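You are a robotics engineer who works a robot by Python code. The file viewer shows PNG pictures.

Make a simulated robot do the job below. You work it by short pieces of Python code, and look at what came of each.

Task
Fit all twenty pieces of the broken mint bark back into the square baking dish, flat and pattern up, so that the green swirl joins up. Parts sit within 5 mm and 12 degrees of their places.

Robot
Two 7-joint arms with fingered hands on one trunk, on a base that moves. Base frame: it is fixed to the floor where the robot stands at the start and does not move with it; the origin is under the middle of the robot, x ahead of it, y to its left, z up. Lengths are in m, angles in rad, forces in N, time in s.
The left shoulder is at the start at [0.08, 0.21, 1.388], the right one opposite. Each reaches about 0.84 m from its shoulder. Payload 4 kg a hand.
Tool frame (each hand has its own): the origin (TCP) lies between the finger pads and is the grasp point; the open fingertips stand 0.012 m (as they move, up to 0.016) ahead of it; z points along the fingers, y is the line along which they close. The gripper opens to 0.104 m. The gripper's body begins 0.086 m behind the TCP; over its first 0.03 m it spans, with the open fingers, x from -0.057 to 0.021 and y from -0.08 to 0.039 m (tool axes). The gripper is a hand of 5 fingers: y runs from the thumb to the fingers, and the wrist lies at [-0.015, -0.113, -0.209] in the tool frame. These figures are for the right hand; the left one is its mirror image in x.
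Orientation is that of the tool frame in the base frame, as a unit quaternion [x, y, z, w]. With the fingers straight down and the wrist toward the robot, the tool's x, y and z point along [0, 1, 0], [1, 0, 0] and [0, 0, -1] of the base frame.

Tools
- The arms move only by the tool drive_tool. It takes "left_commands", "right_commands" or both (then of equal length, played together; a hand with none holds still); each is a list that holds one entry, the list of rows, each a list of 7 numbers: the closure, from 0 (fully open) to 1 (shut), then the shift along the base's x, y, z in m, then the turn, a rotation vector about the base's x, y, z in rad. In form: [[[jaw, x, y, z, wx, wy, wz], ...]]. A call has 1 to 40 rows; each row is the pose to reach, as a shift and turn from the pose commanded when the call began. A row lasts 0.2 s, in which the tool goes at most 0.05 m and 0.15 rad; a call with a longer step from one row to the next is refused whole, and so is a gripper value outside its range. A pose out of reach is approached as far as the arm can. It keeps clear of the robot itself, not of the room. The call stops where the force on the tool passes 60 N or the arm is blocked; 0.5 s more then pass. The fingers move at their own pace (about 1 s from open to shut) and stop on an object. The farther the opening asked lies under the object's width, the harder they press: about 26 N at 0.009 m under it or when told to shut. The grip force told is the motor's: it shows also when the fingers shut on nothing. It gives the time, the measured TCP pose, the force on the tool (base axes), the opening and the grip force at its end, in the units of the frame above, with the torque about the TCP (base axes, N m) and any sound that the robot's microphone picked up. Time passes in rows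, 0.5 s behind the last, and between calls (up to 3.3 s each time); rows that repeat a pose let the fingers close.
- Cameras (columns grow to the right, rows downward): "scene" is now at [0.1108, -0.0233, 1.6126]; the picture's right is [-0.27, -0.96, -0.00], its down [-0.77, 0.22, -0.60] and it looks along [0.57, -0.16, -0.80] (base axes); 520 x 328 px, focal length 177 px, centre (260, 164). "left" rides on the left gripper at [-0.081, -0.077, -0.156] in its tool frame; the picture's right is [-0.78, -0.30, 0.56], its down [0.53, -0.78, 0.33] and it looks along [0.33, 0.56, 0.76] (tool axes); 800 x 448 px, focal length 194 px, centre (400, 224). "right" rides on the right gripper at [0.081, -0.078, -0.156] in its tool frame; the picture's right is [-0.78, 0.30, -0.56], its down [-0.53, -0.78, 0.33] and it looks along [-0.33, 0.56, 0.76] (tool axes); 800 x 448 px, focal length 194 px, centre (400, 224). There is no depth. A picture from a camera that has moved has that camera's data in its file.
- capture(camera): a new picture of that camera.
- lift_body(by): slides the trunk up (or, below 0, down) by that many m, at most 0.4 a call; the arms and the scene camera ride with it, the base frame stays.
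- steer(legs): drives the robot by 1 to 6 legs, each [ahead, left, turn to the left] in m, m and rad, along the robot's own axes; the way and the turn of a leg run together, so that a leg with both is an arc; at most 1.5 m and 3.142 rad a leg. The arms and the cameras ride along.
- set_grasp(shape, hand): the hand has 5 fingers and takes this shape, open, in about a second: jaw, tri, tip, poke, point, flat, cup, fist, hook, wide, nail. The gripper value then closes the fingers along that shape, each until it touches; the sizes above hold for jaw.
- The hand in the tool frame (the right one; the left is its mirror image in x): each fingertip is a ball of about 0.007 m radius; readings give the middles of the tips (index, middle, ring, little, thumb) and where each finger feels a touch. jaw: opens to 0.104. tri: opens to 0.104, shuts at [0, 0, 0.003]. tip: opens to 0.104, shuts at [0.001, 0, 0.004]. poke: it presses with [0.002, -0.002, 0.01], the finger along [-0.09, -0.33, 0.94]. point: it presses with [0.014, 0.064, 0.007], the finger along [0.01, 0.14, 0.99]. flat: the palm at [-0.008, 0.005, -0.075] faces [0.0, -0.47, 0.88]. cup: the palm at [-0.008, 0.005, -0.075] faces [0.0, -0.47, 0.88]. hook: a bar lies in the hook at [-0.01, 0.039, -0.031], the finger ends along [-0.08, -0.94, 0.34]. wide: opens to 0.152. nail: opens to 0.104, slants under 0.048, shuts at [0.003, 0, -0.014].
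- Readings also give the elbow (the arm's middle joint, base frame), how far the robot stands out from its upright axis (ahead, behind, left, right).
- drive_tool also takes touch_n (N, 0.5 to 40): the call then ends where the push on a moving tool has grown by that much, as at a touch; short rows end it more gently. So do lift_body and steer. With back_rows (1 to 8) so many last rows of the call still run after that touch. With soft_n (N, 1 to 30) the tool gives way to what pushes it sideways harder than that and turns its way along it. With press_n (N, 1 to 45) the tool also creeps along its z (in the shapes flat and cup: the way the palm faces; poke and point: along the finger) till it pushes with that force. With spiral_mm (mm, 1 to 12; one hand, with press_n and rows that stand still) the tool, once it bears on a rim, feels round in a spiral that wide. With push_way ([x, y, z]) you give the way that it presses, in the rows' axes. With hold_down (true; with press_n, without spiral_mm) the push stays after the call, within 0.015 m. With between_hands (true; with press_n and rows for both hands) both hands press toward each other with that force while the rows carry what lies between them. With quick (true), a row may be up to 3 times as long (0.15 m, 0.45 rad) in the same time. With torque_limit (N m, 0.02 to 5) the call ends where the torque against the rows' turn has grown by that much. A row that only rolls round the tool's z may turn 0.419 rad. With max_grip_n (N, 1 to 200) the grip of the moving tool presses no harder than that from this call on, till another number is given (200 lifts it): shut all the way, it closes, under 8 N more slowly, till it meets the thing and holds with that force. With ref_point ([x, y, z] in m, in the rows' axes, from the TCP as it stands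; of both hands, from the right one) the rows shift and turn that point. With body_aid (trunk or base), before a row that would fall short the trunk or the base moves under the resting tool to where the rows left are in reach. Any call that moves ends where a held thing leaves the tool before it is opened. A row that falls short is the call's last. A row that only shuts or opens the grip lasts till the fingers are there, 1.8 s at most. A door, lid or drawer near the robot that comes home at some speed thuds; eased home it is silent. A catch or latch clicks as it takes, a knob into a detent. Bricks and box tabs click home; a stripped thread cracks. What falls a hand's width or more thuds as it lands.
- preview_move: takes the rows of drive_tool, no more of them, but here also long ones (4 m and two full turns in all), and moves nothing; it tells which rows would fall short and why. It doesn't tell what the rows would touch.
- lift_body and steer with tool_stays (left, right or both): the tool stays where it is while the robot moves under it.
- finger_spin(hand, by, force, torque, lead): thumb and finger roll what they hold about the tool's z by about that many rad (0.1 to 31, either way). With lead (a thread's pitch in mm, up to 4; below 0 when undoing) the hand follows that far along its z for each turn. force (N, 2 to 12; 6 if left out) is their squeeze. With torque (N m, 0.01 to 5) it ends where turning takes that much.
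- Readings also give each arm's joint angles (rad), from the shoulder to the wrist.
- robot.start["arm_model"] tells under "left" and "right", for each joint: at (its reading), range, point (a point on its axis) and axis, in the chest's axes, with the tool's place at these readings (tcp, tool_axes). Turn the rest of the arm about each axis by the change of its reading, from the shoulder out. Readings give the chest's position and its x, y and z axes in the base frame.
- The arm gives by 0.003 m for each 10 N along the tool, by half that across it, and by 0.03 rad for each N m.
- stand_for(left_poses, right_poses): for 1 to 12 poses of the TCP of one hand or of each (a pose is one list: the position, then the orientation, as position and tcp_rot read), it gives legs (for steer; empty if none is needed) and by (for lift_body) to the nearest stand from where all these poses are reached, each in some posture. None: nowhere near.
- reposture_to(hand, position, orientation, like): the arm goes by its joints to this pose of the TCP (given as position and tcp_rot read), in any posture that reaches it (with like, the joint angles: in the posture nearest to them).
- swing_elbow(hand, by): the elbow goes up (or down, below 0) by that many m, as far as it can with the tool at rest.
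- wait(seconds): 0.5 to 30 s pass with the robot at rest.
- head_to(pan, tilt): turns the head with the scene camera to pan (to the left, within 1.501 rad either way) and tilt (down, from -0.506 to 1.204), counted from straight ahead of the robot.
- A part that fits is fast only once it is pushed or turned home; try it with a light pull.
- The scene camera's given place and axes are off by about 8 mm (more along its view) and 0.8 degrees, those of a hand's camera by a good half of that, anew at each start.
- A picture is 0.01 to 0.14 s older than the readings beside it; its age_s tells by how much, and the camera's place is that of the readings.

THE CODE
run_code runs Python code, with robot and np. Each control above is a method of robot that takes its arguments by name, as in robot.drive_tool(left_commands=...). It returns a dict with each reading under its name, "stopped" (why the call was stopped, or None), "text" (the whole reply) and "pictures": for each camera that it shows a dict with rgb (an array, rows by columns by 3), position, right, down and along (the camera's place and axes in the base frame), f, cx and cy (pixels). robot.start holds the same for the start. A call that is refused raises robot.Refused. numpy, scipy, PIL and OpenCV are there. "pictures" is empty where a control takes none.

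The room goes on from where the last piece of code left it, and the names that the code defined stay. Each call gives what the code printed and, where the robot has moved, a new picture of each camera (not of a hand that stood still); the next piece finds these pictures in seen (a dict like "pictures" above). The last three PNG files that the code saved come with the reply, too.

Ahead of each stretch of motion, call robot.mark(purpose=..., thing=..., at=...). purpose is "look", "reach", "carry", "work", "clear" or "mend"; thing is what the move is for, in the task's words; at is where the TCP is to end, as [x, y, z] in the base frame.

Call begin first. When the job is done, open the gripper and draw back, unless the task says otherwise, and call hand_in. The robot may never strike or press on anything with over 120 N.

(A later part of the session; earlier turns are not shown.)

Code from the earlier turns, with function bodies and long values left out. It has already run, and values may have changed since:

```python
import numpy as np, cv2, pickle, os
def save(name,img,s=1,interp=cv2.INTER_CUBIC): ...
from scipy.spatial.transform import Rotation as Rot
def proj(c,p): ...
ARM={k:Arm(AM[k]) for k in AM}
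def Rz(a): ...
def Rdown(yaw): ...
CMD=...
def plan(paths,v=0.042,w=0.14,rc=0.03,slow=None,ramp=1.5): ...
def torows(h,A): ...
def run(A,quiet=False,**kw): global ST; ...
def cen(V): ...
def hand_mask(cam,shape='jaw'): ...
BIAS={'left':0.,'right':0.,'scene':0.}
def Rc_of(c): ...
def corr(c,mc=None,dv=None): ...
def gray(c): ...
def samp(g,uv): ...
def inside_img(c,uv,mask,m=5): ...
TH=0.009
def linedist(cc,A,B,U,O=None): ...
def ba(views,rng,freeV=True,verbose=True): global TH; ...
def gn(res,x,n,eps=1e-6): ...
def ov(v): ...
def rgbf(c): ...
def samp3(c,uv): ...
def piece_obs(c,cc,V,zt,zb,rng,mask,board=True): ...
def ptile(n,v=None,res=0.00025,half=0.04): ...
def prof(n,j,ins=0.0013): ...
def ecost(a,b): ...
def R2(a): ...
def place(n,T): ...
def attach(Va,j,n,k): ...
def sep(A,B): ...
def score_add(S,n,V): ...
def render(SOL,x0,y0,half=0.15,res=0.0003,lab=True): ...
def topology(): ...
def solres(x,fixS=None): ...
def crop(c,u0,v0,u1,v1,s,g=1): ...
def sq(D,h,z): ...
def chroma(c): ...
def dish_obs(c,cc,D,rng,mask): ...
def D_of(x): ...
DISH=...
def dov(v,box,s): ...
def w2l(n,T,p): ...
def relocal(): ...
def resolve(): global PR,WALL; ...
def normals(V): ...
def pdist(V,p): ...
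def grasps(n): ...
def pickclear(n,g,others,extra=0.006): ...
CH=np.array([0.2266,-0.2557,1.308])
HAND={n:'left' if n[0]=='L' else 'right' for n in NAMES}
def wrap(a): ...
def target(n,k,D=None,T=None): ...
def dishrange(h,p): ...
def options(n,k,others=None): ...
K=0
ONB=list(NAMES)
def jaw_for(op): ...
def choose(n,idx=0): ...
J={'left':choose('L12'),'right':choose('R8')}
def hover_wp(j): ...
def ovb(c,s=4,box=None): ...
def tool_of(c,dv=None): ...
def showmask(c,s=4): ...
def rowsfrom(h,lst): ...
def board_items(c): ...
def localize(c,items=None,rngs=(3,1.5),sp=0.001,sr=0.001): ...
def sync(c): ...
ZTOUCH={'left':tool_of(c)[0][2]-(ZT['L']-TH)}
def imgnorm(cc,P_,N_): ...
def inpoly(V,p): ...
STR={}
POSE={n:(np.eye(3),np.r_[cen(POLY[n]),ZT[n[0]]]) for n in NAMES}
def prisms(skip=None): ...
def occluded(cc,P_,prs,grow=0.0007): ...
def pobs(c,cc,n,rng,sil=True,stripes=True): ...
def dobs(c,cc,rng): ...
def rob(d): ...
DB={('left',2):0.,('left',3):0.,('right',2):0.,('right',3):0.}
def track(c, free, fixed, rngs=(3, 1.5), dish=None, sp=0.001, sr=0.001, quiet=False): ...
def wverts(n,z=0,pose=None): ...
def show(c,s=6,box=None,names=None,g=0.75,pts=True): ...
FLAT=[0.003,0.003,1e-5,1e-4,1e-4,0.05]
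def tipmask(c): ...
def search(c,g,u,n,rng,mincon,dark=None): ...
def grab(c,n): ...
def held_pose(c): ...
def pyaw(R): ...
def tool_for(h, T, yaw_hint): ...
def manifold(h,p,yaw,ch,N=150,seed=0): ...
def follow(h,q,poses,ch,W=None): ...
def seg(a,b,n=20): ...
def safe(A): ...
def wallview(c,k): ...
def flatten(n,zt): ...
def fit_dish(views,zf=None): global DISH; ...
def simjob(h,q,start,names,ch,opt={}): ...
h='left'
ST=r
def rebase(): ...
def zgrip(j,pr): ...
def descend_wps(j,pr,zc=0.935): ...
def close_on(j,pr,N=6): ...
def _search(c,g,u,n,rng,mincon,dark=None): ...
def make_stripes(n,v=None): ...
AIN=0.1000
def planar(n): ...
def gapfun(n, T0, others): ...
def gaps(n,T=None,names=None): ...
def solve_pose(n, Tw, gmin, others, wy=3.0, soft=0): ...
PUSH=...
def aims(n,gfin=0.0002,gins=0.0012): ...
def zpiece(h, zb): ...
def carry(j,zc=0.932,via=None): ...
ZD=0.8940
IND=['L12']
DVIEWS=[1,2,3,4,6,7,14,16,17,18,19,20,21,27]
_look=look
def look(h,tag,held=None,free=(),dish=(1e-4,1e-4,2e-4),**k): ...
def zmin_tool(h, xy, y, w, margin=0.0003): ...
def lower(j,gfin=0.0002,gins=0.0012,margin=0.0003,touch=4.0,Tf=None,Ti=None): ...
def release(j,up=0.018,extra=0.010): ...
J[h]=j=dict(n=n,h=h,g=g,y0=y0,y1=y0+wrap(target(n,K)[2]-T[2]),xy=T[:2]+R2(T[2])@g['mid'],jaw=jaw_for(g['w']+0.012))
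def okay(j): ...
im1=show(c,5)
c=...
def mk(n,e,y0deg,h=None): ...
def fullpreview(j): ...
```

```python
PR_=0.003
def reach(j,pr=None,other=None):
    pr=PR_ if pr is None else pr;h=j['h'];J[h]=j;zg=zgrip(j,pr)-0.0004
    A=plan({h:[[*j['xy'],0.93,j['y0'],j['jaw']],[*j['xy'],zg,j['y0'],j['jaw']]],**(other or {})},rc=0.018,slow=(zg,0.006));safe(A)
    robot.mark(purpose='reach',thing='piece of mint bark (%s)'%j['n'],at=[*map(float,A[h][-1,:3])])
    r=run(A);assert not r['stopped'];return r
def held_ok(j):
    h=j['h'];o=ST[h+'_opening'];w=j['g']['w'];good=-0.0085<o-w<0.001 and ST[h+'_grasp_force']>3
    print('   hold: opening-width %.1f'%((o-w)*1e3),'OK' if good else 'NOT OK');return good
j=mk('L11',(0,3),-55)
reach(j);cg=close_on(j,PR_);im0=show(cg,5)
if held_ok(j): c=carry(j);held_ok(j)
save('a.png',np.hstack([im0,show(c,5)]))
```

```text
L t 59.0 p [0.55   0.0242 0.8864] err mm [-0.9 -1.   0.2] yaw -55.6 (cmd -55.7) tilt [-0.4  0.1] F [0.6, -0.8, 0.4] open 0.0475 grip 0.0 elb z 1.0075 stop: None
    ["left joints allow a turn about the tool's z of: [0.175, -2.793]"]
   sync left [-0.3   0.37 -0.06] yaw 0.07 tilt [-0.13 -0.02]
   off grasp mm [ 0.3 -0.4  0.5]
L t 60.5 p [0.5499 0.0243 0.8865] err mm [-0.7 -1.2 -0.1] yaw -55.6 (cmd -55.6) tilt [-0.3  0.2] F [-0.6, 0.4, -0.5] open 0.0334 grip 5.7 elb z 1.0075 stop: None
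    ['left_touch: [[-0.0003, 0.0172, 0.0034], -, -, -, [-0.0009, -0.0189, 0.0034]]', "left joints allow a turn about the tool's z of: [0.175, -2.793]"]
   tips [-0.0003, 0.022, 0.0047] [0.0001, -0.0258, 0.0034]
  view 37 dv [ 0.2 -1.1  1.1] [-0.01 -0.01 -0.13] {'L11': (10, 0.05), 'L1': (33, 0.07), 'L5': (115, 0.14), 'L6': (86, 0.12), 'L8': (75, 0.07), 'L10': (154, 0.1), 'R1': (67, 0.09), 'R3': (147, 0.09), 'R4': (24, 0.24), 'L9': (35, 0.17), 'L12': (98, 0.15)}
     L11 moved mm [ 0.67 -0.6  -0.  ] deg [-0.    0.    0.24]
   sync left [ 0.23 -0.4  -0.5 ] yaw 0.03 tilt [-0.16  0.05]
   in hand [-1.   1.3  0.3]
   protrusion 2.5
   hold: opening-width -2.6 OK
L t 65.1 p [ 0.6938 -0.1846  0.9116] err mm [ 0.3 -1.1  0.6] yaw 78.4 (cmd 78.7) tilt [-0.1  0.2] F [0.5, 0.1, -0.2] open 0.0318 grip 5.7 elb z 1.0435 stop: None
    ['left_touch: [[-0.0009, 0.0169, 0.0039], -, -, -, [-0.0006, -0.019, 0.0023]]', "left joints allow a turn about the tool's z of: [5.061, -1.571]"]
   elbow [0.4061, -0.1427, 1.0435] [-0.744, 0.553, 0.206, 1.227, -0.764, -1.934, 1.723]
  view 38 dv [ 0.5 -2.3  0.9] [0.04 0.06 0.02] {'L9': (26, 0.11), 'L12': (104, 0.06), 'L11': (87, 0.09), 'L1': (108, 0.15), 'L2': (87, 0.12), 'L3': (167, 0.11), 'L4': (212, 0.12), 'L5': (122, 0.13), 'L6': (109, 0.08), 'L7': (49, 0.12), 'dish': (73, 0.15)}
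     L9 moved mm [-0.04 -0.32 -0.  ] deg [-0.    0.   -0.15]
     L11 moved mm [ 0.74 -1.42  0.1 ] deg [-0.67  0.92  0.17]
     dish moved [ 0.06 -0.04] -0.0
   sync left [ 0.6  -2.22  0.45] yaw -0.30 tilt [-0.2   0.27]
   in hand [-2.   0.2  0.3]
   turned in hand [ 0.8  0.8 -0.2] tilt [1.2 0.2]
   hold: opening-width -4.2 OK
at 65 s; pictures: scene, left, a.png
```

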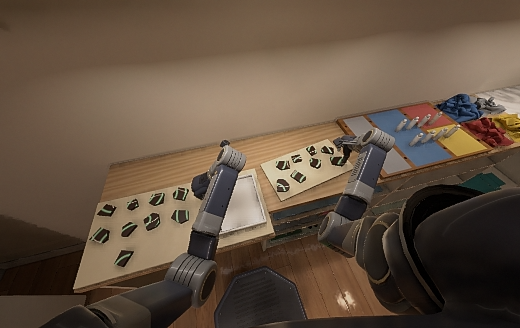

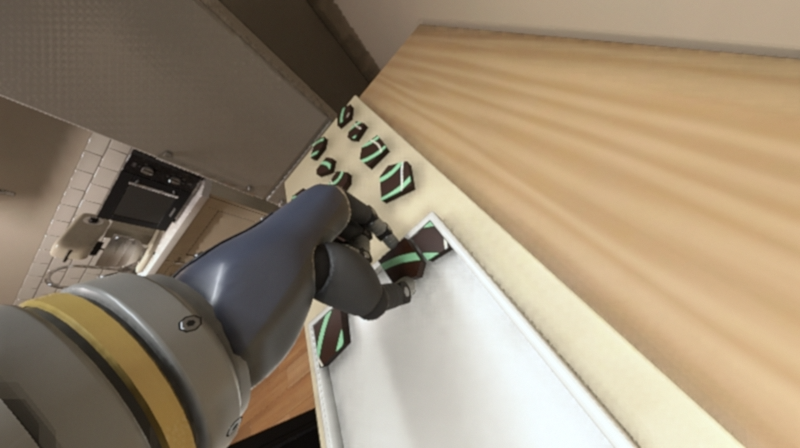

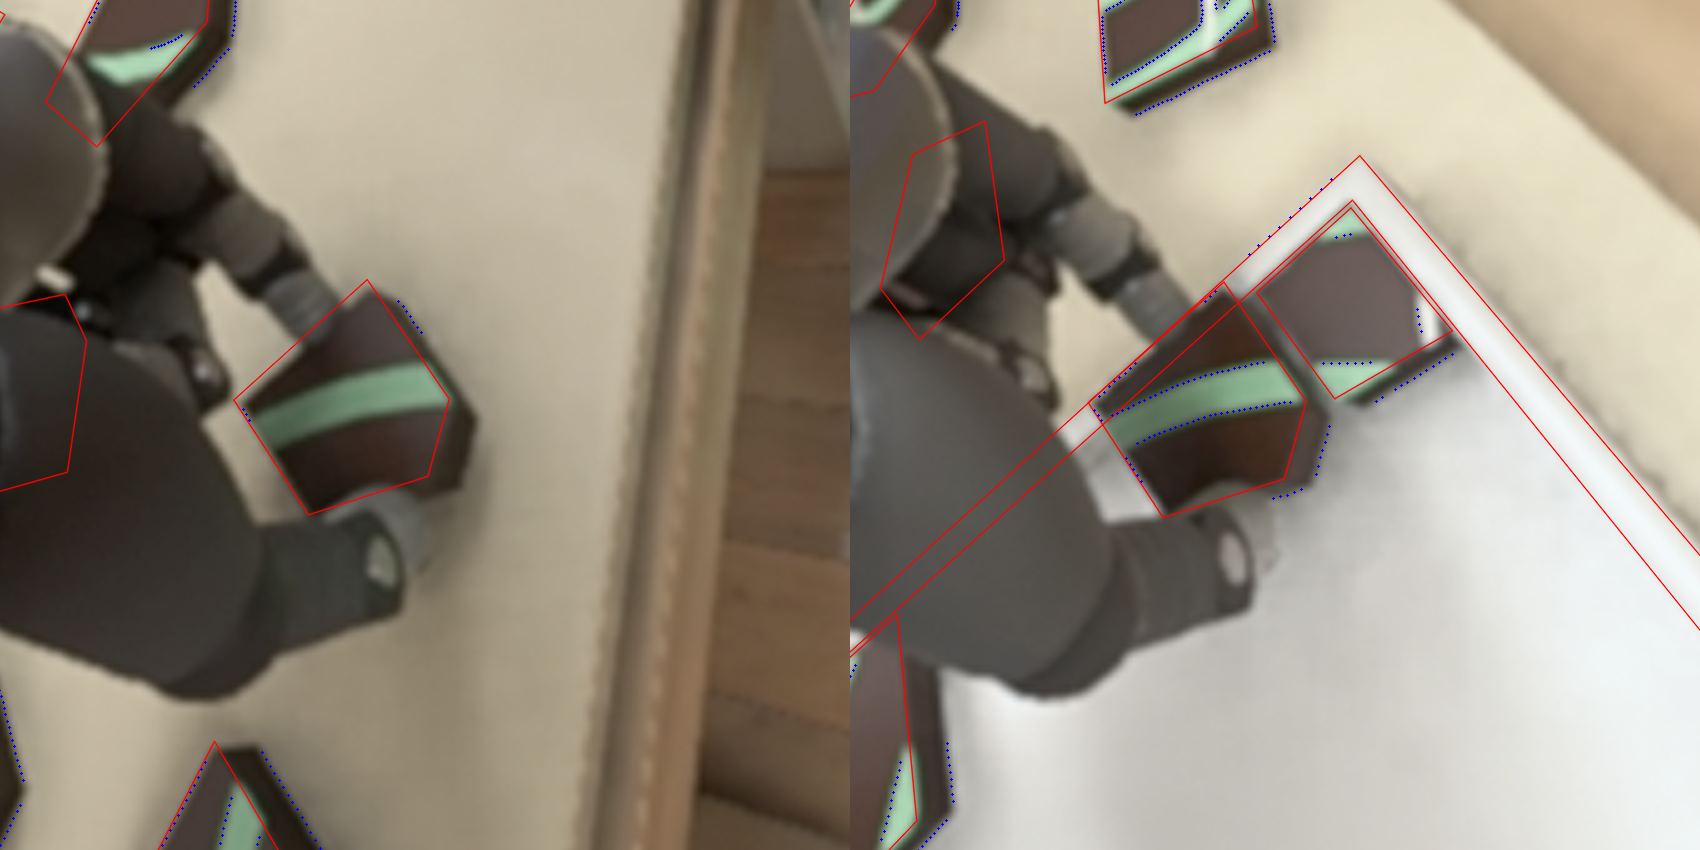

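```python
keepP=dict(POSE);POSE.update(cg['poses'])
cc=corr(cg);R,t=POSE['L11'];p,nn=STR['L11'];Pw=np.c_[p,np.zeros(len(p))]@R.T+t;Nw=np.c_[nn,np.zeros(len(p))]@R.T
u,ni=imgnorm(cc,Pw,Nw);print(len(u),inside_img(cg,u,cg['mask']).sum(),occluded(cc,Pw+[0,0,0.0005],prisms('L11')).sum())
for rg in(1.5,3):
    U,k=search(cg,gray(cg),u,ni,rg,30);print(k.sum(),((U-u)*ni).sum(1).round(1))
POSE.update(keepP)
im=cg['rgb'].copy();im[cg['mask']>0,2]=160;save('a.png',cv2.resize(im[180:350,330:500],None,fx=5,fy=5))
```

```text
57 57 0
46 [-1.4 -1.5 -1.3 -1.2 -1.1 -1.1 -1.1 -1.2 -1.2 -1.3 -1.3 -1.3 -1.4 -1.3
 -1.4 -1.4 -1.4 -1.5 -1.5 -1.5 -1.5 -1.5 -1.5 -1.4 -1.4 -1.2 -1.  -1.
  0.9  0.8  0.7  0.6  0.6  0.5  0.5  0.5  0.5  0.4  0.4  0.4  0.4  0.4
  0.3  0.3  0.3  0.2  0.2  0.2  0.2  0.1  0.1  0.1  0.  -0.1 -0.1 -0.1
  0. ]
56 [-1.4 -1.5 -1.3 -1.2 -1.1 -1.1 -1.1 -1.2 -1.2 -1.3 -1.3 -1.3 -1.4 -1.3
 -1.4 -1.4 -1.4 -1.4 -1.5 -1.5 -1.5 -1.5 -1.5 -1.4 -1.4 -1.2 -1.  -1.
  0.9  0.8  0.7  0.6  0.6  0.5  0.5  0.5  0.5  0.4  0.4  0.4  0.4  0.4
  0.3  0.3  0.3  0.2  0.2  0.2  0.2  0.1  0.1  0.1  0.  -0.1 -0.1 -0.1
  0. ]
at 65 s; pictures: a.png
```

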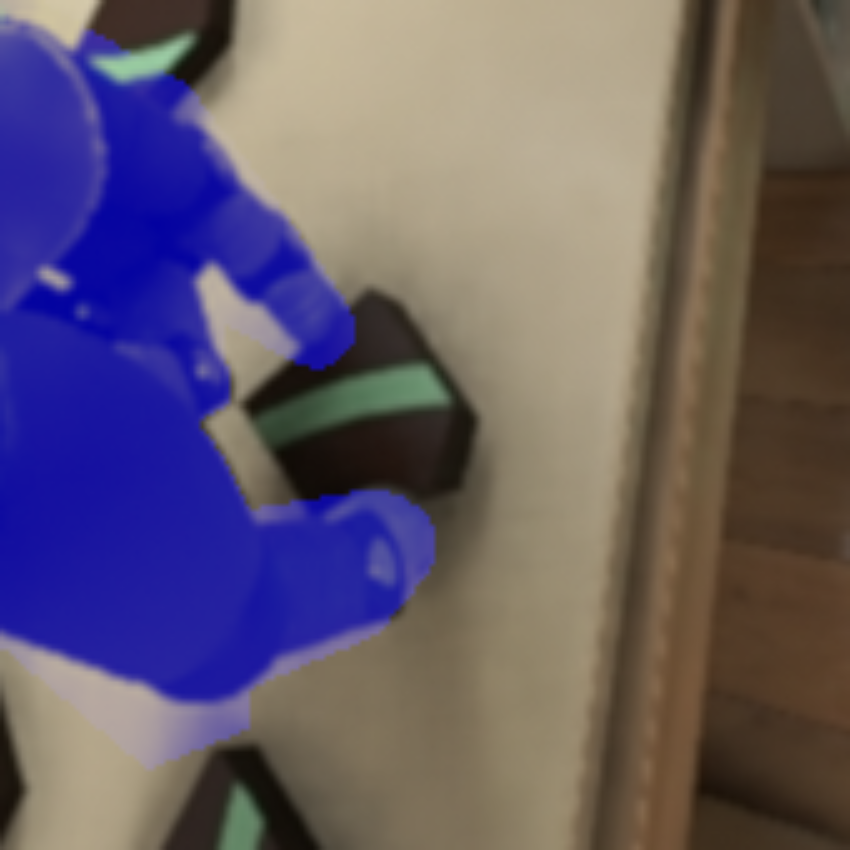

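```python
def track(c,free,fixed,rngs=(3,1.5,1.5),dish=None,sp=0.001,sr=0.001,quiet=False):
    if 'mask' not in c:c['mask']=tipmask(c)
    P0={n:POSE[n] for n in free};D0=(DISH['c'].copy(),DISH['yaw']);fr=list(free);b=BIAS[c['cam']]
    x=np.zeros(6+6*len(fr)+3);x[:6]=c.get('dv',np.zeros(6))
    sig=np.r_[[sp]*3,[sr]*3,np.concatenate([free[n] for n in fr]) if fr else [],dish if dish is not None else [1e-5]*3]
    def pose(x,n):
        if n not in free:return POSE[n]
        y=x[6+6*fr.index(n):12+6*fr.index(n)];return Rot.from_rotvec(y[3:]).as_matrix()@P0[n][0],P0[n][1]+y[:3]
    for rng in rngs:
        cc=corr(c);OB={n:pobs(c,cc,n,rng) for n in fr+[m for m in fixed if m not in free]};OB={n:o for n,o in OB.items() if o is not None}
        DO=dobs(c,cc,rng) if dish is not None else None
        def parts(x,only=None):
            cc=corr(c,dv=x[:6]);out={}
            for n,(Pl,ni,U,kd) in OB.items():
                if only and n!=only:continue
                R,t=pose(x,n);out[n]=((U-proj(cc,Pl@R.T+t))*ni).sum(1)-b
            if DO is not None and only in(None,'dish'):
                Pl,ni,U,kd=DO;out['dish']=((U-proj(cc,Pl@Rz(D0[1]+x[-1]).T+np.r_[D0[0]+x[-3:-1],0]))*ni).sum(1)-np.where(kd==2,DB[(c['cam'],2)],DB[(c['cam'],3)])
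            return out
        pr=parts(x);keys=list(pr);r0=np.concatenate([pr[k] for k in keys]);ofs=dict(zip(keys,np.r_[0,np.cumsum([len(pr[k]) for k in keys])]))
        cc=corr(c);wt=[]
        for k in keys:
            if k=='dish':wt.append(np.full(len(pr[k]),0.08))
            else:
                Pw=OB[k][0]@POSE[k][0].T+POSE[k][1];mmpx=((Pw-cc['position'])@cc['along']).mean()/c['f']*1e3
                wt.append(np.full(len(pr[k]),np.clip(1/mmpx,0.3,1.0)**(1 if mmpx>1 else 0)*np.clip(mmpx,0.3,1)))
        wt=np.concatenate(wt);Jm=np.zeros((len(r0),len(x)));eps=1e-6
        for i in range(len(x)):
            y=x.copy();y[i]+=eps
            if i<6:Jm[:,i]=(np.concatenate(list(parts(y).values()))-r0)/eps;continue
            k='dish' if i>=len(x)-3 else fr[(i-6)//6]
            if k in pr:Jm[ofs[k]:ofs[k]+len(pr[k]),i]=(parts(y,k)[k]-pr[k])/eps
        dx=np.zeros(len(x))
        for s in([2,1.5,1,0.7,0.5,0.4,0.3,0.3,0.3] if rng>2 else [0.8,0.5,0.4,0.3,0.3,0.3]):
            w=wt/(1+((r0+Jm@dx)/s)**2)/0.3**2;H=(Jm*w[:,None]).T@Jm+np.diag(1/sig**2);dx=-np.linalg.solve(H,Jm.T@(w*r0)+x/sig**2)
        x=x+dx;c['dv']=x[:6].copy()
        for n in fr:POSE[n]=pose(x,n)
        if dish is not None:DISH['c']=D0[0]+x[-3:-1];DISH['yaw']=D0[1]+x[-1]
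    pr=parts(x);c['ob']=(OB,DO);c['poses']=dict(POSE);c['dish']=dict(DISH);c['sd']=np.sqrt(np.diag(np.linalg.inv(H)))
    if not quiet:
        print('  view',c['id'],'dv',(x[:3]*1e3).round(1),'sd',(c['sd'][:3]*1e3).round(2),' '.join('%s:%d/%.2f'%(n,len(d),np.median(np.abs(d))) for n,d in pr.items()))
        for i,n in enumerate(fr):
            y=x[6+6*i:12+6*i]
            if np.abs(y[:3]).max()>0.0003 or np.abs(y[3:]).max()>0.008:print('    ',n,'moved mm',(y[:3]*1e3).round(2),'deg',np.degrees(y[3:]).round(2))
        if dish is not None and np.abs(x[-3:-1]).max()>1.5e-4:print('     dish moved',(x[-3:-1]*1e3).round(2),np.degrees(x[-1]).round(2))
    return pr
def look(h,tag,held=None,free=(),dish=(5e-5,5e-5,1e-4),rngs=(2.5,1.5,1.5),**k): return _look(h,tag,held,free,dish=dish,rngs=rngs,**k)
fit_dish(DVIEWS)
keepP=dict(POSE);POSE.update(cg['poses']);track(cg,{'L11':FLAT},ONB+IND);grab(cg,'L11');POSE.update(keepP)
c=look(h,'over L11',held='L11')
```

```text
{'c': array([ 0.64001, -0.26289]), 'yaw': np.float64(-0.01836), 'a': np.float64(0.09964), 'b': np.float64(0.10663), 'zf': np.float64(0.88292), 'zr': np.float64(0.89527)} {('left', 2): np.float64(0.5), ('left', 3): np.float64(-0.4), ('right', 2): np.float64(0.35), ('right', 3): np.float64(-0.19)} [4.000e-05 4.000e-05 3.900e-04 9.000e-05 8.000e-05 1.200e-04 1.100e-04
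 7.264e-02 6.730e-02 6.157e-02 6.322e-02]
[(1, 224, 0.08), (2, 248, 0.1), (3, 136, 0.08), (4, 209, 0.11), (6, 3, 0.64), (7, 60, 0.16), (14, 112, 0.1), (16, 87, 0.14), (17, 92, 0.16), (18, 207, 0.17), (19, 179, 0.07), (20, 184, 0.07), (21, 311, 0.14), (27, 249, 0.21)]
  view 37 dv [ 0.2 -1.1  1. ] sd [0.06 0.07 0.08] L11:101/0.13 L1:33/0.07 L5:115/0.13 L6:86/0.12 L8:75/0.08 L10:154/0.10 R1:67/0.09 R3:147/0.10 R4:24/0.24 L9:27/0.16 L12:98/0.14
     L11 moved mm [-0.82  0.68  0.  ] deg [ 0.    0.   -0.77]
   in hand [-1.3  0.3  0.3]
  view 39 dv [ 0.3 -2.3  1. ] sd [0.19 0.13 0.19] L9:27/0.14 L12:104/0.07 L11:87/0.09 L1:108/0.15 L2:89/0.11 L3:167/0.11 L4:212/0.12 L5:123/0.14 L6:108/0.08 L7:49/0.12 dish:73/0.30
     L11 moved mm [ 0.74 -0.38  0.25] deg [-0.76  0.73  0.85]
   sync left [-0.04 -0.08  0.05] yaw -0.01 tilt [-0.18  0.27]
   in hand [-2.1  0.1  0.1]
   turned in hand [ 0.9  0.6 -0.8] tilt [1.  0.4]
at 65 s; pictures: none, as the robot has not moved
```

```python
def finish(j,gfin=0.0,gins=0.0012,margin=0.0003,**k):
    global c
    c=lower(j,gfin=gfin,gins=gins,margin=margin,**k);im1=show(c,5)
    done=okay(j)
    if done: c=release(j)
    save('a.png',np.hstack([im1,show(c,5)]));return done
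finish(j)
```

```text
clear in 1.20 fin 0.00 correction [-1.4  3.6] 0.2 deg slide [1.2 1.2] z 0.9048 depth under tops 1.2
L t 66.7 p [ 0.6934 -0.1783  0.9058] err mm [-0.4  2.8  1. ] yaw 78.7 (cmd 78.6) tilt [-0.1  0.1] F [-1.1, -1.5, 1.2] open 0.0318 grip 5.9 elb z 1.041 stop: None
    ['left_touch: [[-0.0007, 0.0177, 0.0053], -, -, -, [-0.0011, -0.0186, 0.0025]]', "left joints allow a turn about the tool's z of: [5.061, -1.571]"]
  view 40 dv [ 0.9 -1.7  1. ] sd [0.18 0.13 0.18] L9:24/0.09 L12:107/0.06 L11:87/0.11 L1:107/0.14 L2:85/0.15 L3:169/0.11 L4:215/0.12 L5:125/0.12 L6:120/0.08 L7:52/0.08 dish:67/0.32
     L11 moved mm [ 0.06 -0.33  0.2 ] deg [-0.52  0.31  0.2 ]
   sync left [-1.12 -0.09  1.09] yaw 0.19 tilt [-0.2   0.33]
   in hand [-2.1 -0.  -0. ]
   turned in hand [ 0.6  0.2 -0.2] tilt [1.3 0.8]
   gaps {'w1': [0.2, 0.5], 'L9': [1.1, 1.2]} bottom 0.8938
   check: gap 0.2 tilt 1.6 bottom 0.8945 NOT OK
at 67 s; pictures: scene, left, a.png
```

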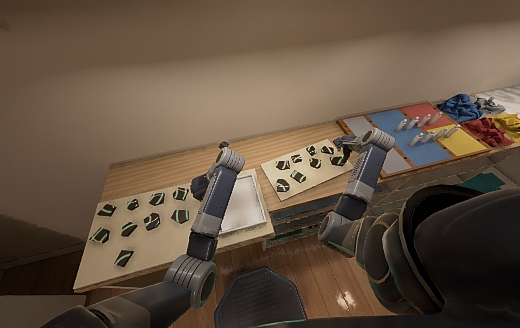

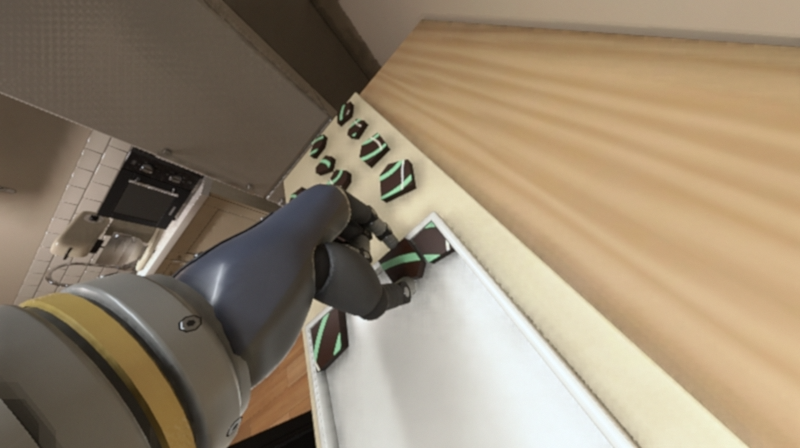

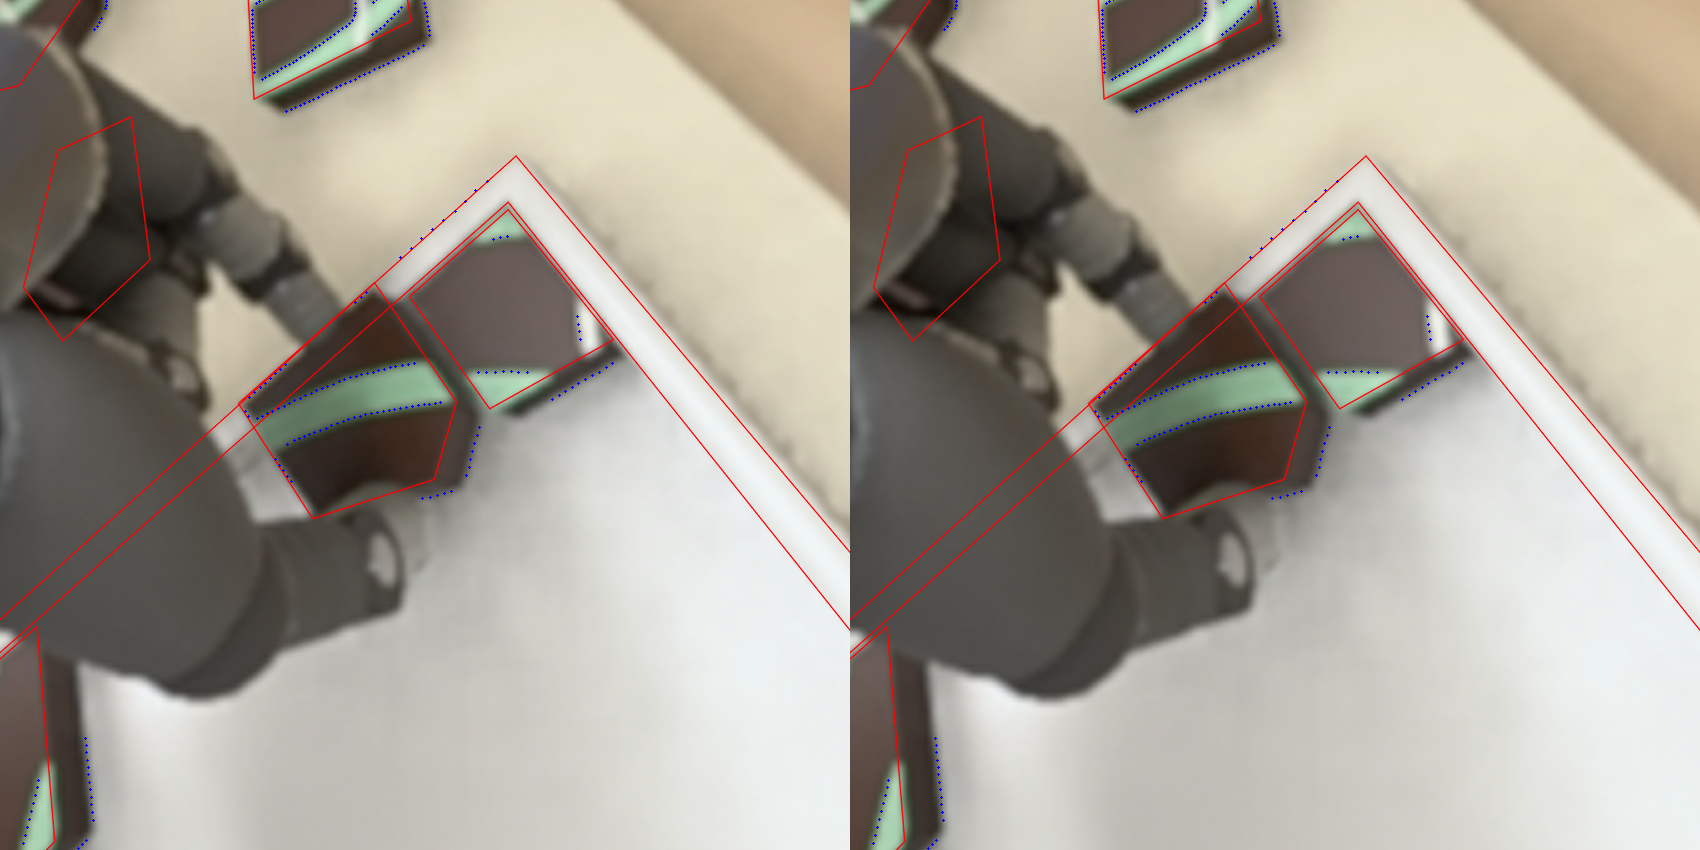

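```python
c=release(j);save('a.png',show(c))
```

```text
L t 68.5 p [ 0.6924 -0.1811  0.9236] err mm [-0.3  0.1 -0.3] yaw 78.9 (cmd 78.8) tilt [-0.2  0.3] F [0.3, -0.4, -0.2] open 0.0452 grip 0.2 elb z 1.0446 stop: None
    ["left joints allow a turn about the tool's z of: [5.061, -1.571]"]
  view 41 dv [-0.9 -2.  -0.9] sd [0.2  0.13 0.2 ] L11:86/0.11 L9:22/0.11 L12:93/0.05 L1:110/0.08 L2:80/0.13 L3:166/0.10 L4:214/0.11 L5:124/0.11 L6:99/0.08 L7:50/0.08 dish:95/0.29
     L11 moved mm [-0.25  0.02  0.  ] deg [-0.    0.    0.63]
   sync left [ 0.29 -0.47 -0.6 ] yaw 0.01 tilt [-0.23  0.3 ]
   gaps {'w1': [-0.1, 0.7], 'L9': [1.4, 1.9]} off nominal [-1.1  0.2] 1.0 deg
at 69 s; pictures: scene, left, a.png
```

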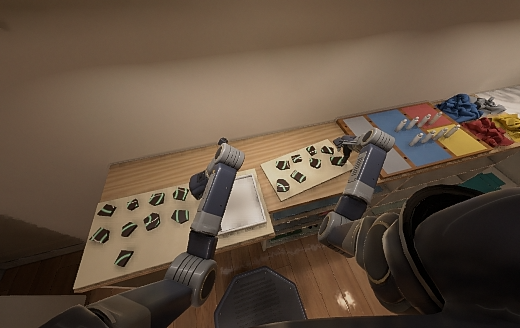

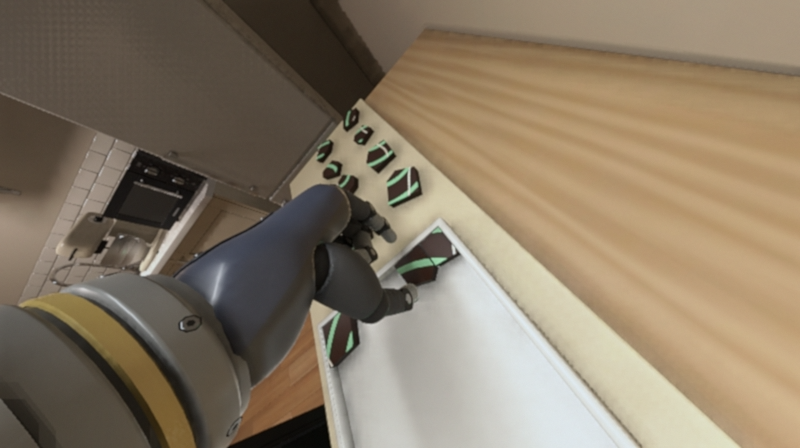

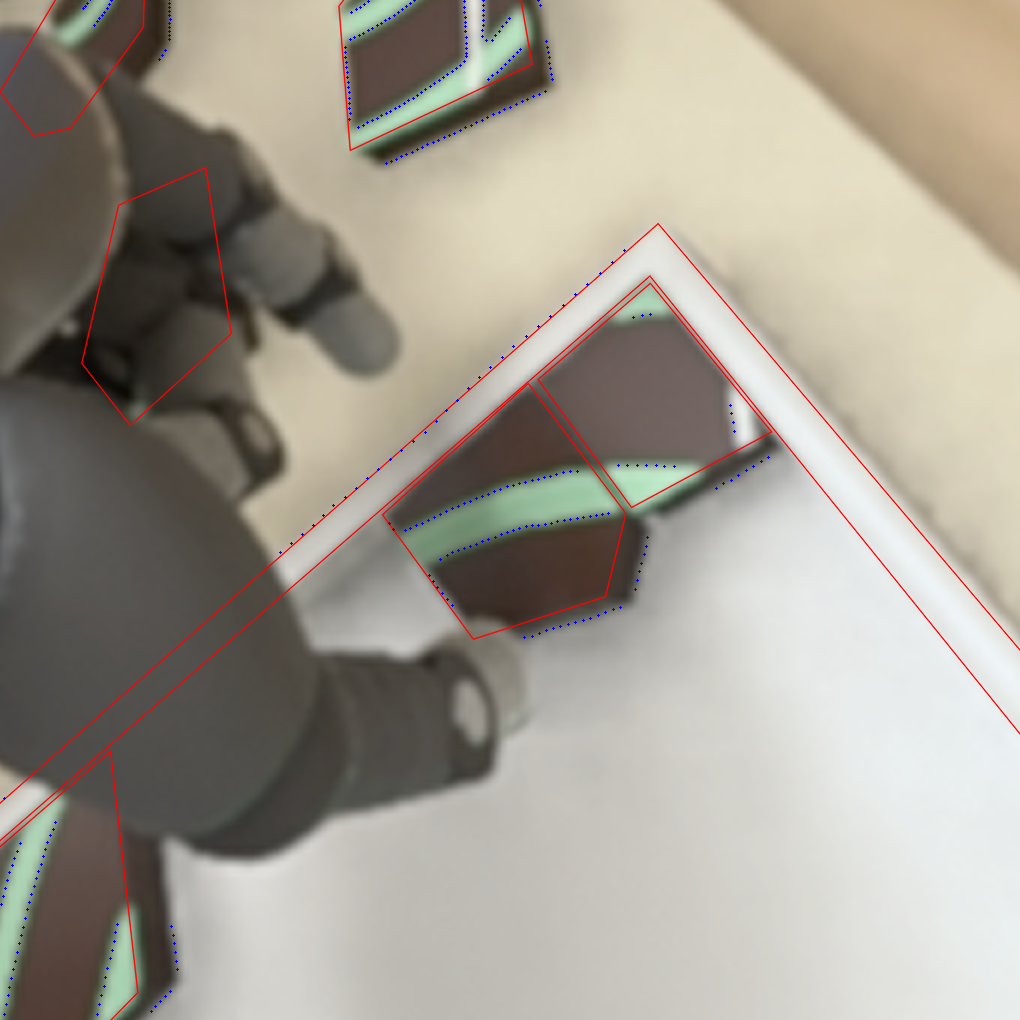

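```python
ORDER=['L9','L12','L11','L5','L8','L2','R8','R5','R3','R2','R7','R4','L1','L4','L3','L6','R6','R1','L7','L10']
ORDER=['L9','L12','L11','L5','L8','L2','R8','R5','R3','R2','R7','L1','R4','L4','L3','L6','R6','R1','L7','L10']
PUSH.update(L5=(1,1),L8=(0,1),R2=(-1,1),R7=(-1,0))
def make_pack(g=0.0003):
    global PACK
    PACK={}
    for n in ORDER:
        d=R2(DISH['yaw'])@np.array(PUSH[n],float);T=target(n,K)
        closing=n in('L8','R7','R4','L3','L10')
        Tf,gf=solve_pose(n,T+np.r_[d*0.002,0],g,dict(PACK),wy=100);PACK[n]=Tf
        Ti,gi=solve_pose(n,Tf,0.0025,{m:PACK[m] for m in PACK if m!=n},wy=10)
        print(n,'off',((Tf-T)[:2]*1e3).round(1),'%.1f'%np.degrees(Tf-T)[2],'gap %.1f'%gf,'insert clear %.1f at'%gi,((Ti-Tf)[:2]*1e3).round(1))
make_pack()
ZRF=0.8968
def zmin_tool(h,xy,y,w,margin=0.0003):
    z=DISH['zf']+0.0005+ZTOUCH[h];d=np.array([np.cos(y),np.sin(y)])
    for sg in(1,-1):
        for off in np.arange(0.005,0.0125,0.002):
            q=xy+sg*d*(w/2+off);ql=np.abs((q-DISH['c'])@R2(DISH['yaw'])).max()
            obs=[(ZRF,max(AIN-ql,ql-DISH['b'],0))]+[(POSE[m][1][2],max(0,pdist(place(m,planar(m)),q))) for m in IND]
            for zo,dist in obs:
                dist=max(0,dist-0.003)
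                if dist<0.0075:z=max(z,zo+ZTOUCH[h]+margin-(0.0075-np.sqrt(0.0075**2-dist**2)))
    return z
j=mk('L5',(0,3),-31);assert fullpreview(j)
reach(j);cg=close_on(j,0.0035);im0=show(cg,5)
if held_ok(j): c=carry(j);held_ok(j)
save('a.png',np.hstack([im0,show(c,5)]))
```

```text
L9 off [-0.   0.1] -0.0 gap 0.3 insert clear 2.5 at [-2.2 -2.2]
L12 off [0.  0.1] 0.0 gap 0.3 insert clear 2.5 at [ 2.2 -2.2]
L11 off [0.9 0.1] -0.0 gap 0.3 insert clear 2.5 at [-2.2 -2.2]
L5 off [1.7 0.1] 0.0 gap 0.3 insert clear 2.5 at [-2.  -2.2]
L8 off [0.  0.1] -0.0 gap 0.3 insert clear 2.5 at [ 0.7 -2.4]
L2 off [0.1 0.7] 0.1 gap 0.3 insert clear 2.5 at [-2.2 -4.5]
R8 off [ 0.1 -0.2] -0.0 gap 0.3 insert clear 2.5 at [-2.2  2.2]
R5 off [-0.2 -0.2] -0.1 gap 0.3 insert clear 2.5 at [2.3 2.1]
R3 off [-0.2  1. ] -0.0 gap 0.3 insert clear 2.5 at [ 2.1 -5. ]
R2 off [-0.2  1.9] 0.0 gap 0.3 insert clear 2.5 at [ 2.2 -2.3]
R7 off [-0.  0.] 0.0 gap 0.3 insert clear 2.4 at [2.1 0.7]
L1 off [ 0.1 -1.2] -0.1 gap 0.3 insert clear 2.5 at [-2.1  3. ]
R4 off [ 0.2 -0. ] 0.1 gap 0.3 insert clear 2.2 at [-2.  -0.2]
L4 off [1. 0.] 0.0 gap 0.3 insert clear 2.5 at [-2.1  2.3]
L3 off [-0.  -0.1] 0.1 gap 0.3 insert clear 1.4 at [0.9 1.1]
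L6 off [1.1 0.7] -0.1 gap 0.3 insert clear 1.3 at [-3.3 -4.4]
R6 off [ 1.1 -0.7] -0.0 gap 0.3 insert clear 1.9 at [-1.3  2.1]
R1 off [-0.8  0.8] -0.0 gap 0.3 insert clear 1.2 at [ 1.2 -0.5]
L7 off [-0.6 -1. ] -0.0 gap 0.3 insert clear 1.6 at [1.  1.2]
L10 off [0. 0.] -0.0 gap 0.3 insert clear 1.8 at [-0.3  0.1]
L5 (0, 3) wedge 4 w 43 yaw -31>9 clear 31 | every row is in reach | limit j6 0.07 end [-0.6  0.   0.   1.8 -0.4 -1.4  0.7]
L t 72.4 p [0.6488 0.2056 0.8861] err mm [-0.9  4.2 -0.1] yaw -30.5 (cmd -30.7) tilt [-0.1 -0.1] F [-0.2, -0.5, -0.1] open 0.0542 grip 0.1 elb z 1.0427 stop: None
    ["left joints allow a turn about the tool's z of: [1.92, -4.363]"]
   sync left [-0.38  4.13 -0.05] yaw 0.09 tilt [0.06 0.06]
   off grasp mm [ 0.4 -4.1  1. ]
L t 73.9 p [0.65   0.2007 0.887 ] err mm [ 0.3 -0.7 -0.1] yaw -30.5 (cmd -30.6) tilt [-0.1 -0.1] F [0.0, -0.5, 0.1] open 0.0376 grip 6.7 elb z 1.0373 stop: None
    ['left_touch: [[0.0001, 0.0212, 0.0037], -, -, -, [-0.0008, -0.0214, 0.0031]]', "left joints allow a turn about the tool's z of: [1.92, -4.363]"]
   tips [0.0, 0.0265, 0.0043] [0.0004, -0.0274, 0.0031]
  view 43 dv [-0.2  2.  -0.1] sd [0.06 0.05 0.08] L5:108/0.13 L2:100/0.15 L3:179/0.13 L4:198/0.12 L6:129/0.09 L7:199/0.12 L8:146/0.15 L10:136/0.06
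     L5 moved mm [ 1.23 -0.5  -0.  ] deg [ 0.    0.   -0.18]
   sync left [ 1.08 -0.54 -0.98] yaw 0.05 tilt [0.05 0.09]
   in hand [ 0.4 -1.5  0.3]
   protrusion 2.5
   hold: opening-width -5.3 OK
L t 78.1 p [ 0.6527 -0.1891  0.9138] err mm [-0.7 -1.6  2.8] yaw 8.9 (cmd 8.9) tilt [ 0.  -0.2] F [0.1, -0.3, 0.4] open 0.0382 grip 5.9 elb z 1.0123 stop: None
    ['left_touch: [[0.0, 0.0205, 0.0037], -, -, -, [-0.0011, -0.0222, 0.0029]]', "left joints allow a turn about the tool's z of: [4.189, -2.967]"]
   elbow [0.299, -0.0422, 1.0123] [-0.565, 0.052, 0.01, 1.847, -0.405, -1.389, 0.675]
  view 44 dv [ 0.1 -1.3  0.8] sd [0.15 0.12 0.08] L9:26/0.16 L12:113/0.10 L11:44/0.13 L5:101/0.16 L8:41/0.19 L10:57/0.07 R3:23/0.03 dish:313/0.18
     L11 moved mm [0.08 0.08 0.  ] deg [-0.   -0.    0.51]
     L5 moved mm [-0.56 -0.22 -0.38] deg [-1.16  1.85  1.84]
   sync left [-0.34 -1.23  2.24] yaw -0.02 tilt [-0.04 -0.18]
   in hand [ 0.2 -2.2  0.7]
   turned in hand [ 2.  -0.9 -1.8] tilt [1.8 1.5]
   hold: opening-width -4.7 OK
at 78 s; pictures: scene, left, a.png
```

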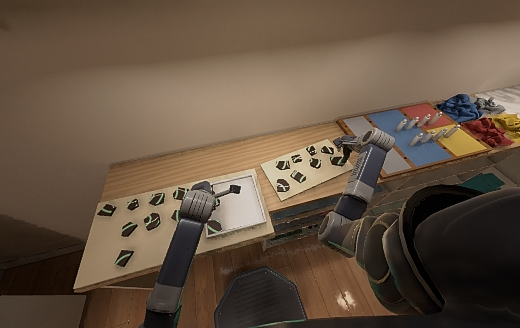

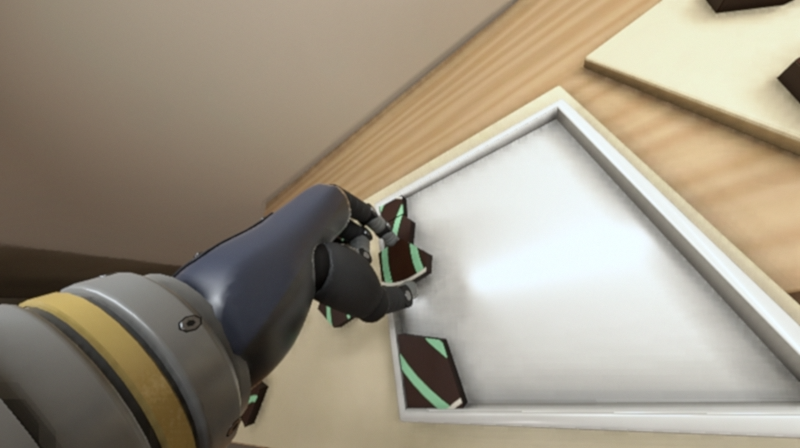

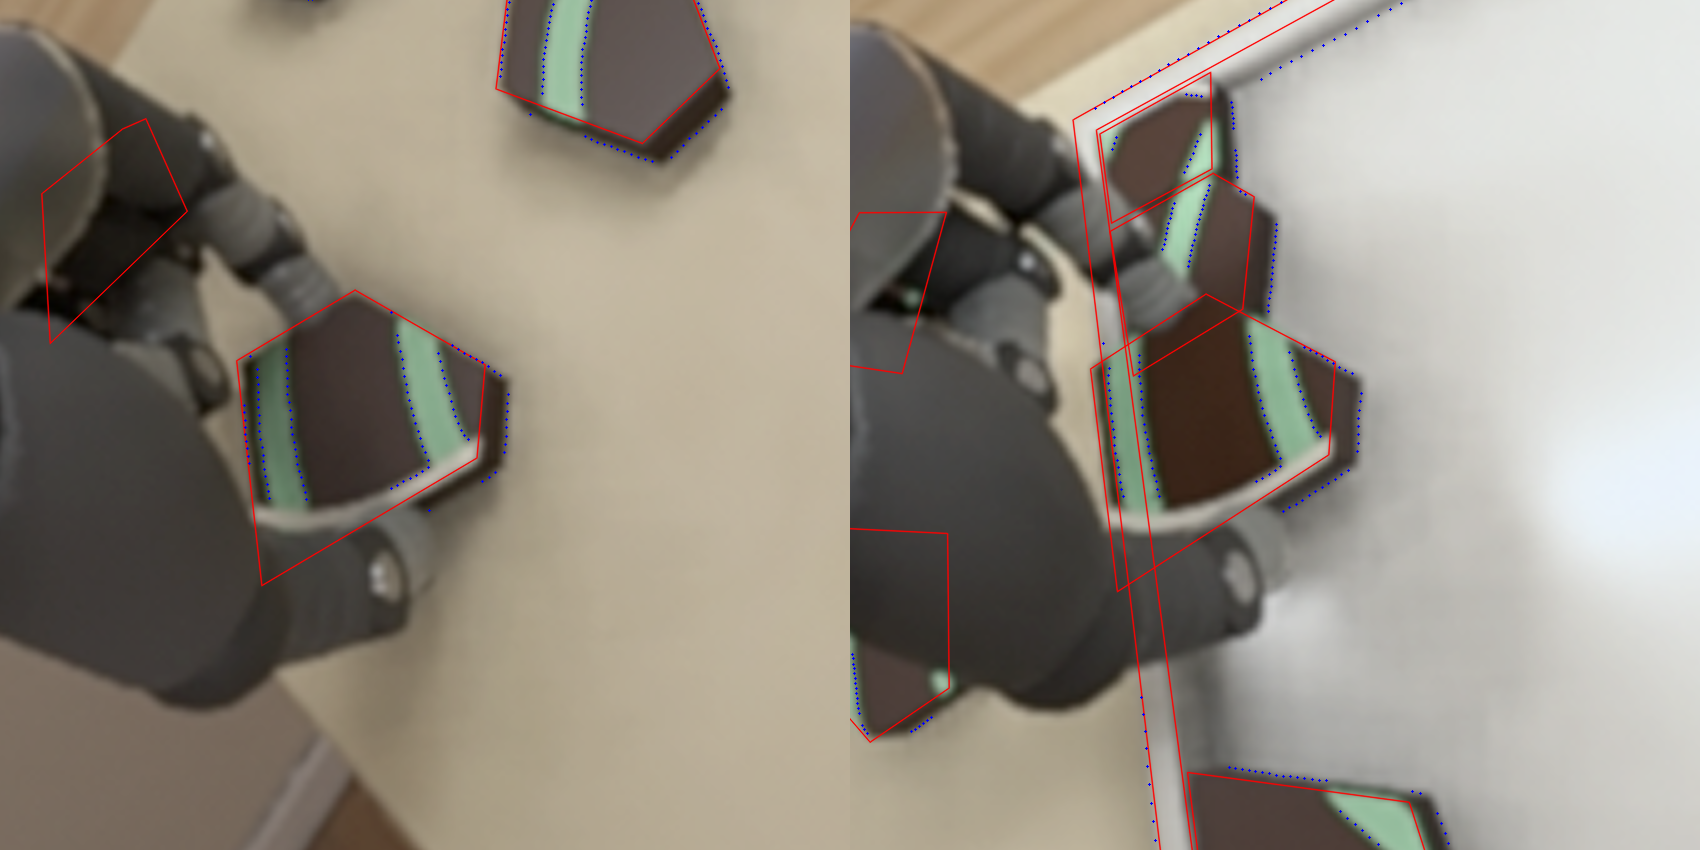

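```python
def truecmd(h):
    c_=CMD[h];pv=robot.preview_move(**{h+'_commands':[[[float(c_['jaw']),0,0,0,0,0,0]]]})
    k=[k for k in pv if k.startswith(h+' fingertips')][0]
    return (np.array(pv[k])-np.array(ST[h+'_fingertips'])@Rdown(c_['yaw']).T).mean(0)
EOFF={'left':[],'right':[]}
def unsync(h):
    t=truecmd(h);e=CMD[h]['p']-t;EOFF[h].append(e);m=np.median(EOFF[h]+[np.zeros(3)],0);CMD[h]['p']=t+m
    print('   arm off its aim',(e*1e3).round(1),'usual',(m*1e3).round(1))
print((CMD[h]['p']-truecmd(h))*1e3)
def okay(j,gmin=-0.6):
    n=j['n'];g=min([v[0] for v in gaps(n).values()]+[9]);tl=np.degrees(np.linalg.norm(POSE[n][0][:2,2]));zb=wverts(n,-TH)[:,2].mean()
    good=g>gmin and tl<4.5 and zb<ZD+0.002 and not ST['stopped']
    print('   check: gap %.1f tilt %.1f bottom %.4f'%(g,tl,zb),'OK' if good else 'NOT OK');return good
def lower(j,gfin=0.0003,gins=0.0013,margin=0.0003,touch=4.0,Tf=None,Ti=None,pushed=()):
    h,n=j['h'],j['n'];Ti_,Tf_,gi,gf=aims(n,gfin,gins);Ti=Ti_ if Ti is None else Ti;Tf=Tf_ if Tf is None else Tf
    xi,yi=tool_for(h,Ti,CMD[h]['yaw']);xf,yf=tool_for(h,Tf,CMD[h]['yaw']);p=CMD[h]['p'];w=j['g']['w']
    z=max(zmin_tool(h,xi,yi,w,margin),zmin_tool(h,xf,yf,w,margin),zpiece(h,DISH['zf']+0.0003));zr=zpiece(h,ZRF+0.0005)
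    print('   clear in %.2f fin %.2f'%(gi,gf),'correction',((xi-p[:2])*1e3).round(1),'%.1f deg'%np.degrees(yi-CMD[h]['yaw']),'slide',((xf-xi)*1e3).round(1),'z %.4f'%z,'depth under tops %.1f'%((zpiece(h,ZD)-z)*1e3))
    rows=[];zr=min(max(zr,z),p[2])
    if np.linalg.norm(xi-p[:2])>0.0015 or abs(yi-CMD[h]['yaw'])>0.03:rows.append([*xi,(p[2]+zr)/2,yi,1])
    rows+=[[*xi,zr,yi,1]]+[[*xi,zz,yi,1] for zz in np.linspace(zr,z,1+int(np.ceil((zr-z)/0.0022)))[1:]]
    if np.linalg.norm(xf-xi)>0.0001:
        k=int(np.ceil(np.linalg.norm(xf-xi)/0.0012));rows+=[[*(xi+(xf-xi)*t),z,yi+(yf-yi)*t,1] for t in np.linspace(0,1,k+1)[1:]]
    A={h:np.array(rows)};safe(A)
    robot.mark(purpose='carry',thing='piece of mint bark (%s), into its place'%n,at=[*map(float,xf),float(z)])
    r=run(A,touch_n=touch)
    c=look(h,'in '+n,held=n,free=pushed,rngs=(3,2,1.5));print('   gaps',gaps(n),'bottom %.4f'%wverts(n,-TH)[:,2].min())
    return c
def status():
    print('   in dish:',' '.join('%s(%.1f,%.1f,%.0f)'%(n,*((planar(n)-target(n,K))[:2]*1e3),np.degrees(wrap(planar(n)-target(n,K))[2])) for n in IND))
def finish(j,**k):
    global c
    c=lower(j,**k);im1=show(c,5);done=okay(j)
    if done: c=release(j);status()
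    save('a.png',np.hstack([im1,show(c,5)]));return done
finish(j,Tf=PACK['L5'],pushed=['L11','L9'])
```

```text
[ 0.30151471 -0.35853656  1.38920112]
   clear in 1.30 fin 0.30 correction [0.8 1.2] -1.8 deg slide [3.3 1.1] z 0.9035 depth under tops 3.8
L t 80.3 p [ 0.6553 -0.1875  0.9036] err mm [0. 0. 0.] yaw 7.1 (cmd 7.1) tilt [ 0.3 -0.2] F [-1.2, 0.1, 1.7] open 0.0371 grip 5.7 elb z 1.0085 stop: stopped in row 8 (left hand): the force on the tool changed by as much as was asked; the commanded pose now lies on the row's line, as far along as the tool got
    ['left_touch: [[-0.0011, 0.0216, 0.0064], -, -, -, [0.0011, -0.0215, 0.0026]]', "left joints allow a turn about the tool's z of: [4.014, -2.967]", "stopped in row 8 (left hand): the force on the tool changed by as much as was asked; the commanded pose now lies on the row's line, as far along as the tool got"]
  view 45 dv [-1.  -0.9  0.1] sd [0.17 0.13 0.1 ] L11:33/0.09 L9:30/0.13 L12:112/0.08 L5:101/0.16 L8:69/0.13 L10:52/0.07 dish:292/0.16
     L9 moved mm [-0.2  -0.43  0.  ] deg [-0.    0.    1.02]
     L5 moved mm [-0.58  0.6  -0.09] deg [ 0.62  0.72 -0.54]
   sync left [ 0.19 -0.58  0.06] yaw -0.05 tilt [ 0.23 -0.03]
   in hand [ 1.  -2.7  0.8]
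   turned in hand [0.6 0.7 0.6] tilt [2.3 0.6]
   gaps {'w1': [0.9, 1.3], 'L11': [0.2, 1.4]} bottom 0.8904
   check: gap 0.2 tilt 2.4 bottom 0.8915 NOT OK
at 80 s; pictures: scene, left, a.png
```

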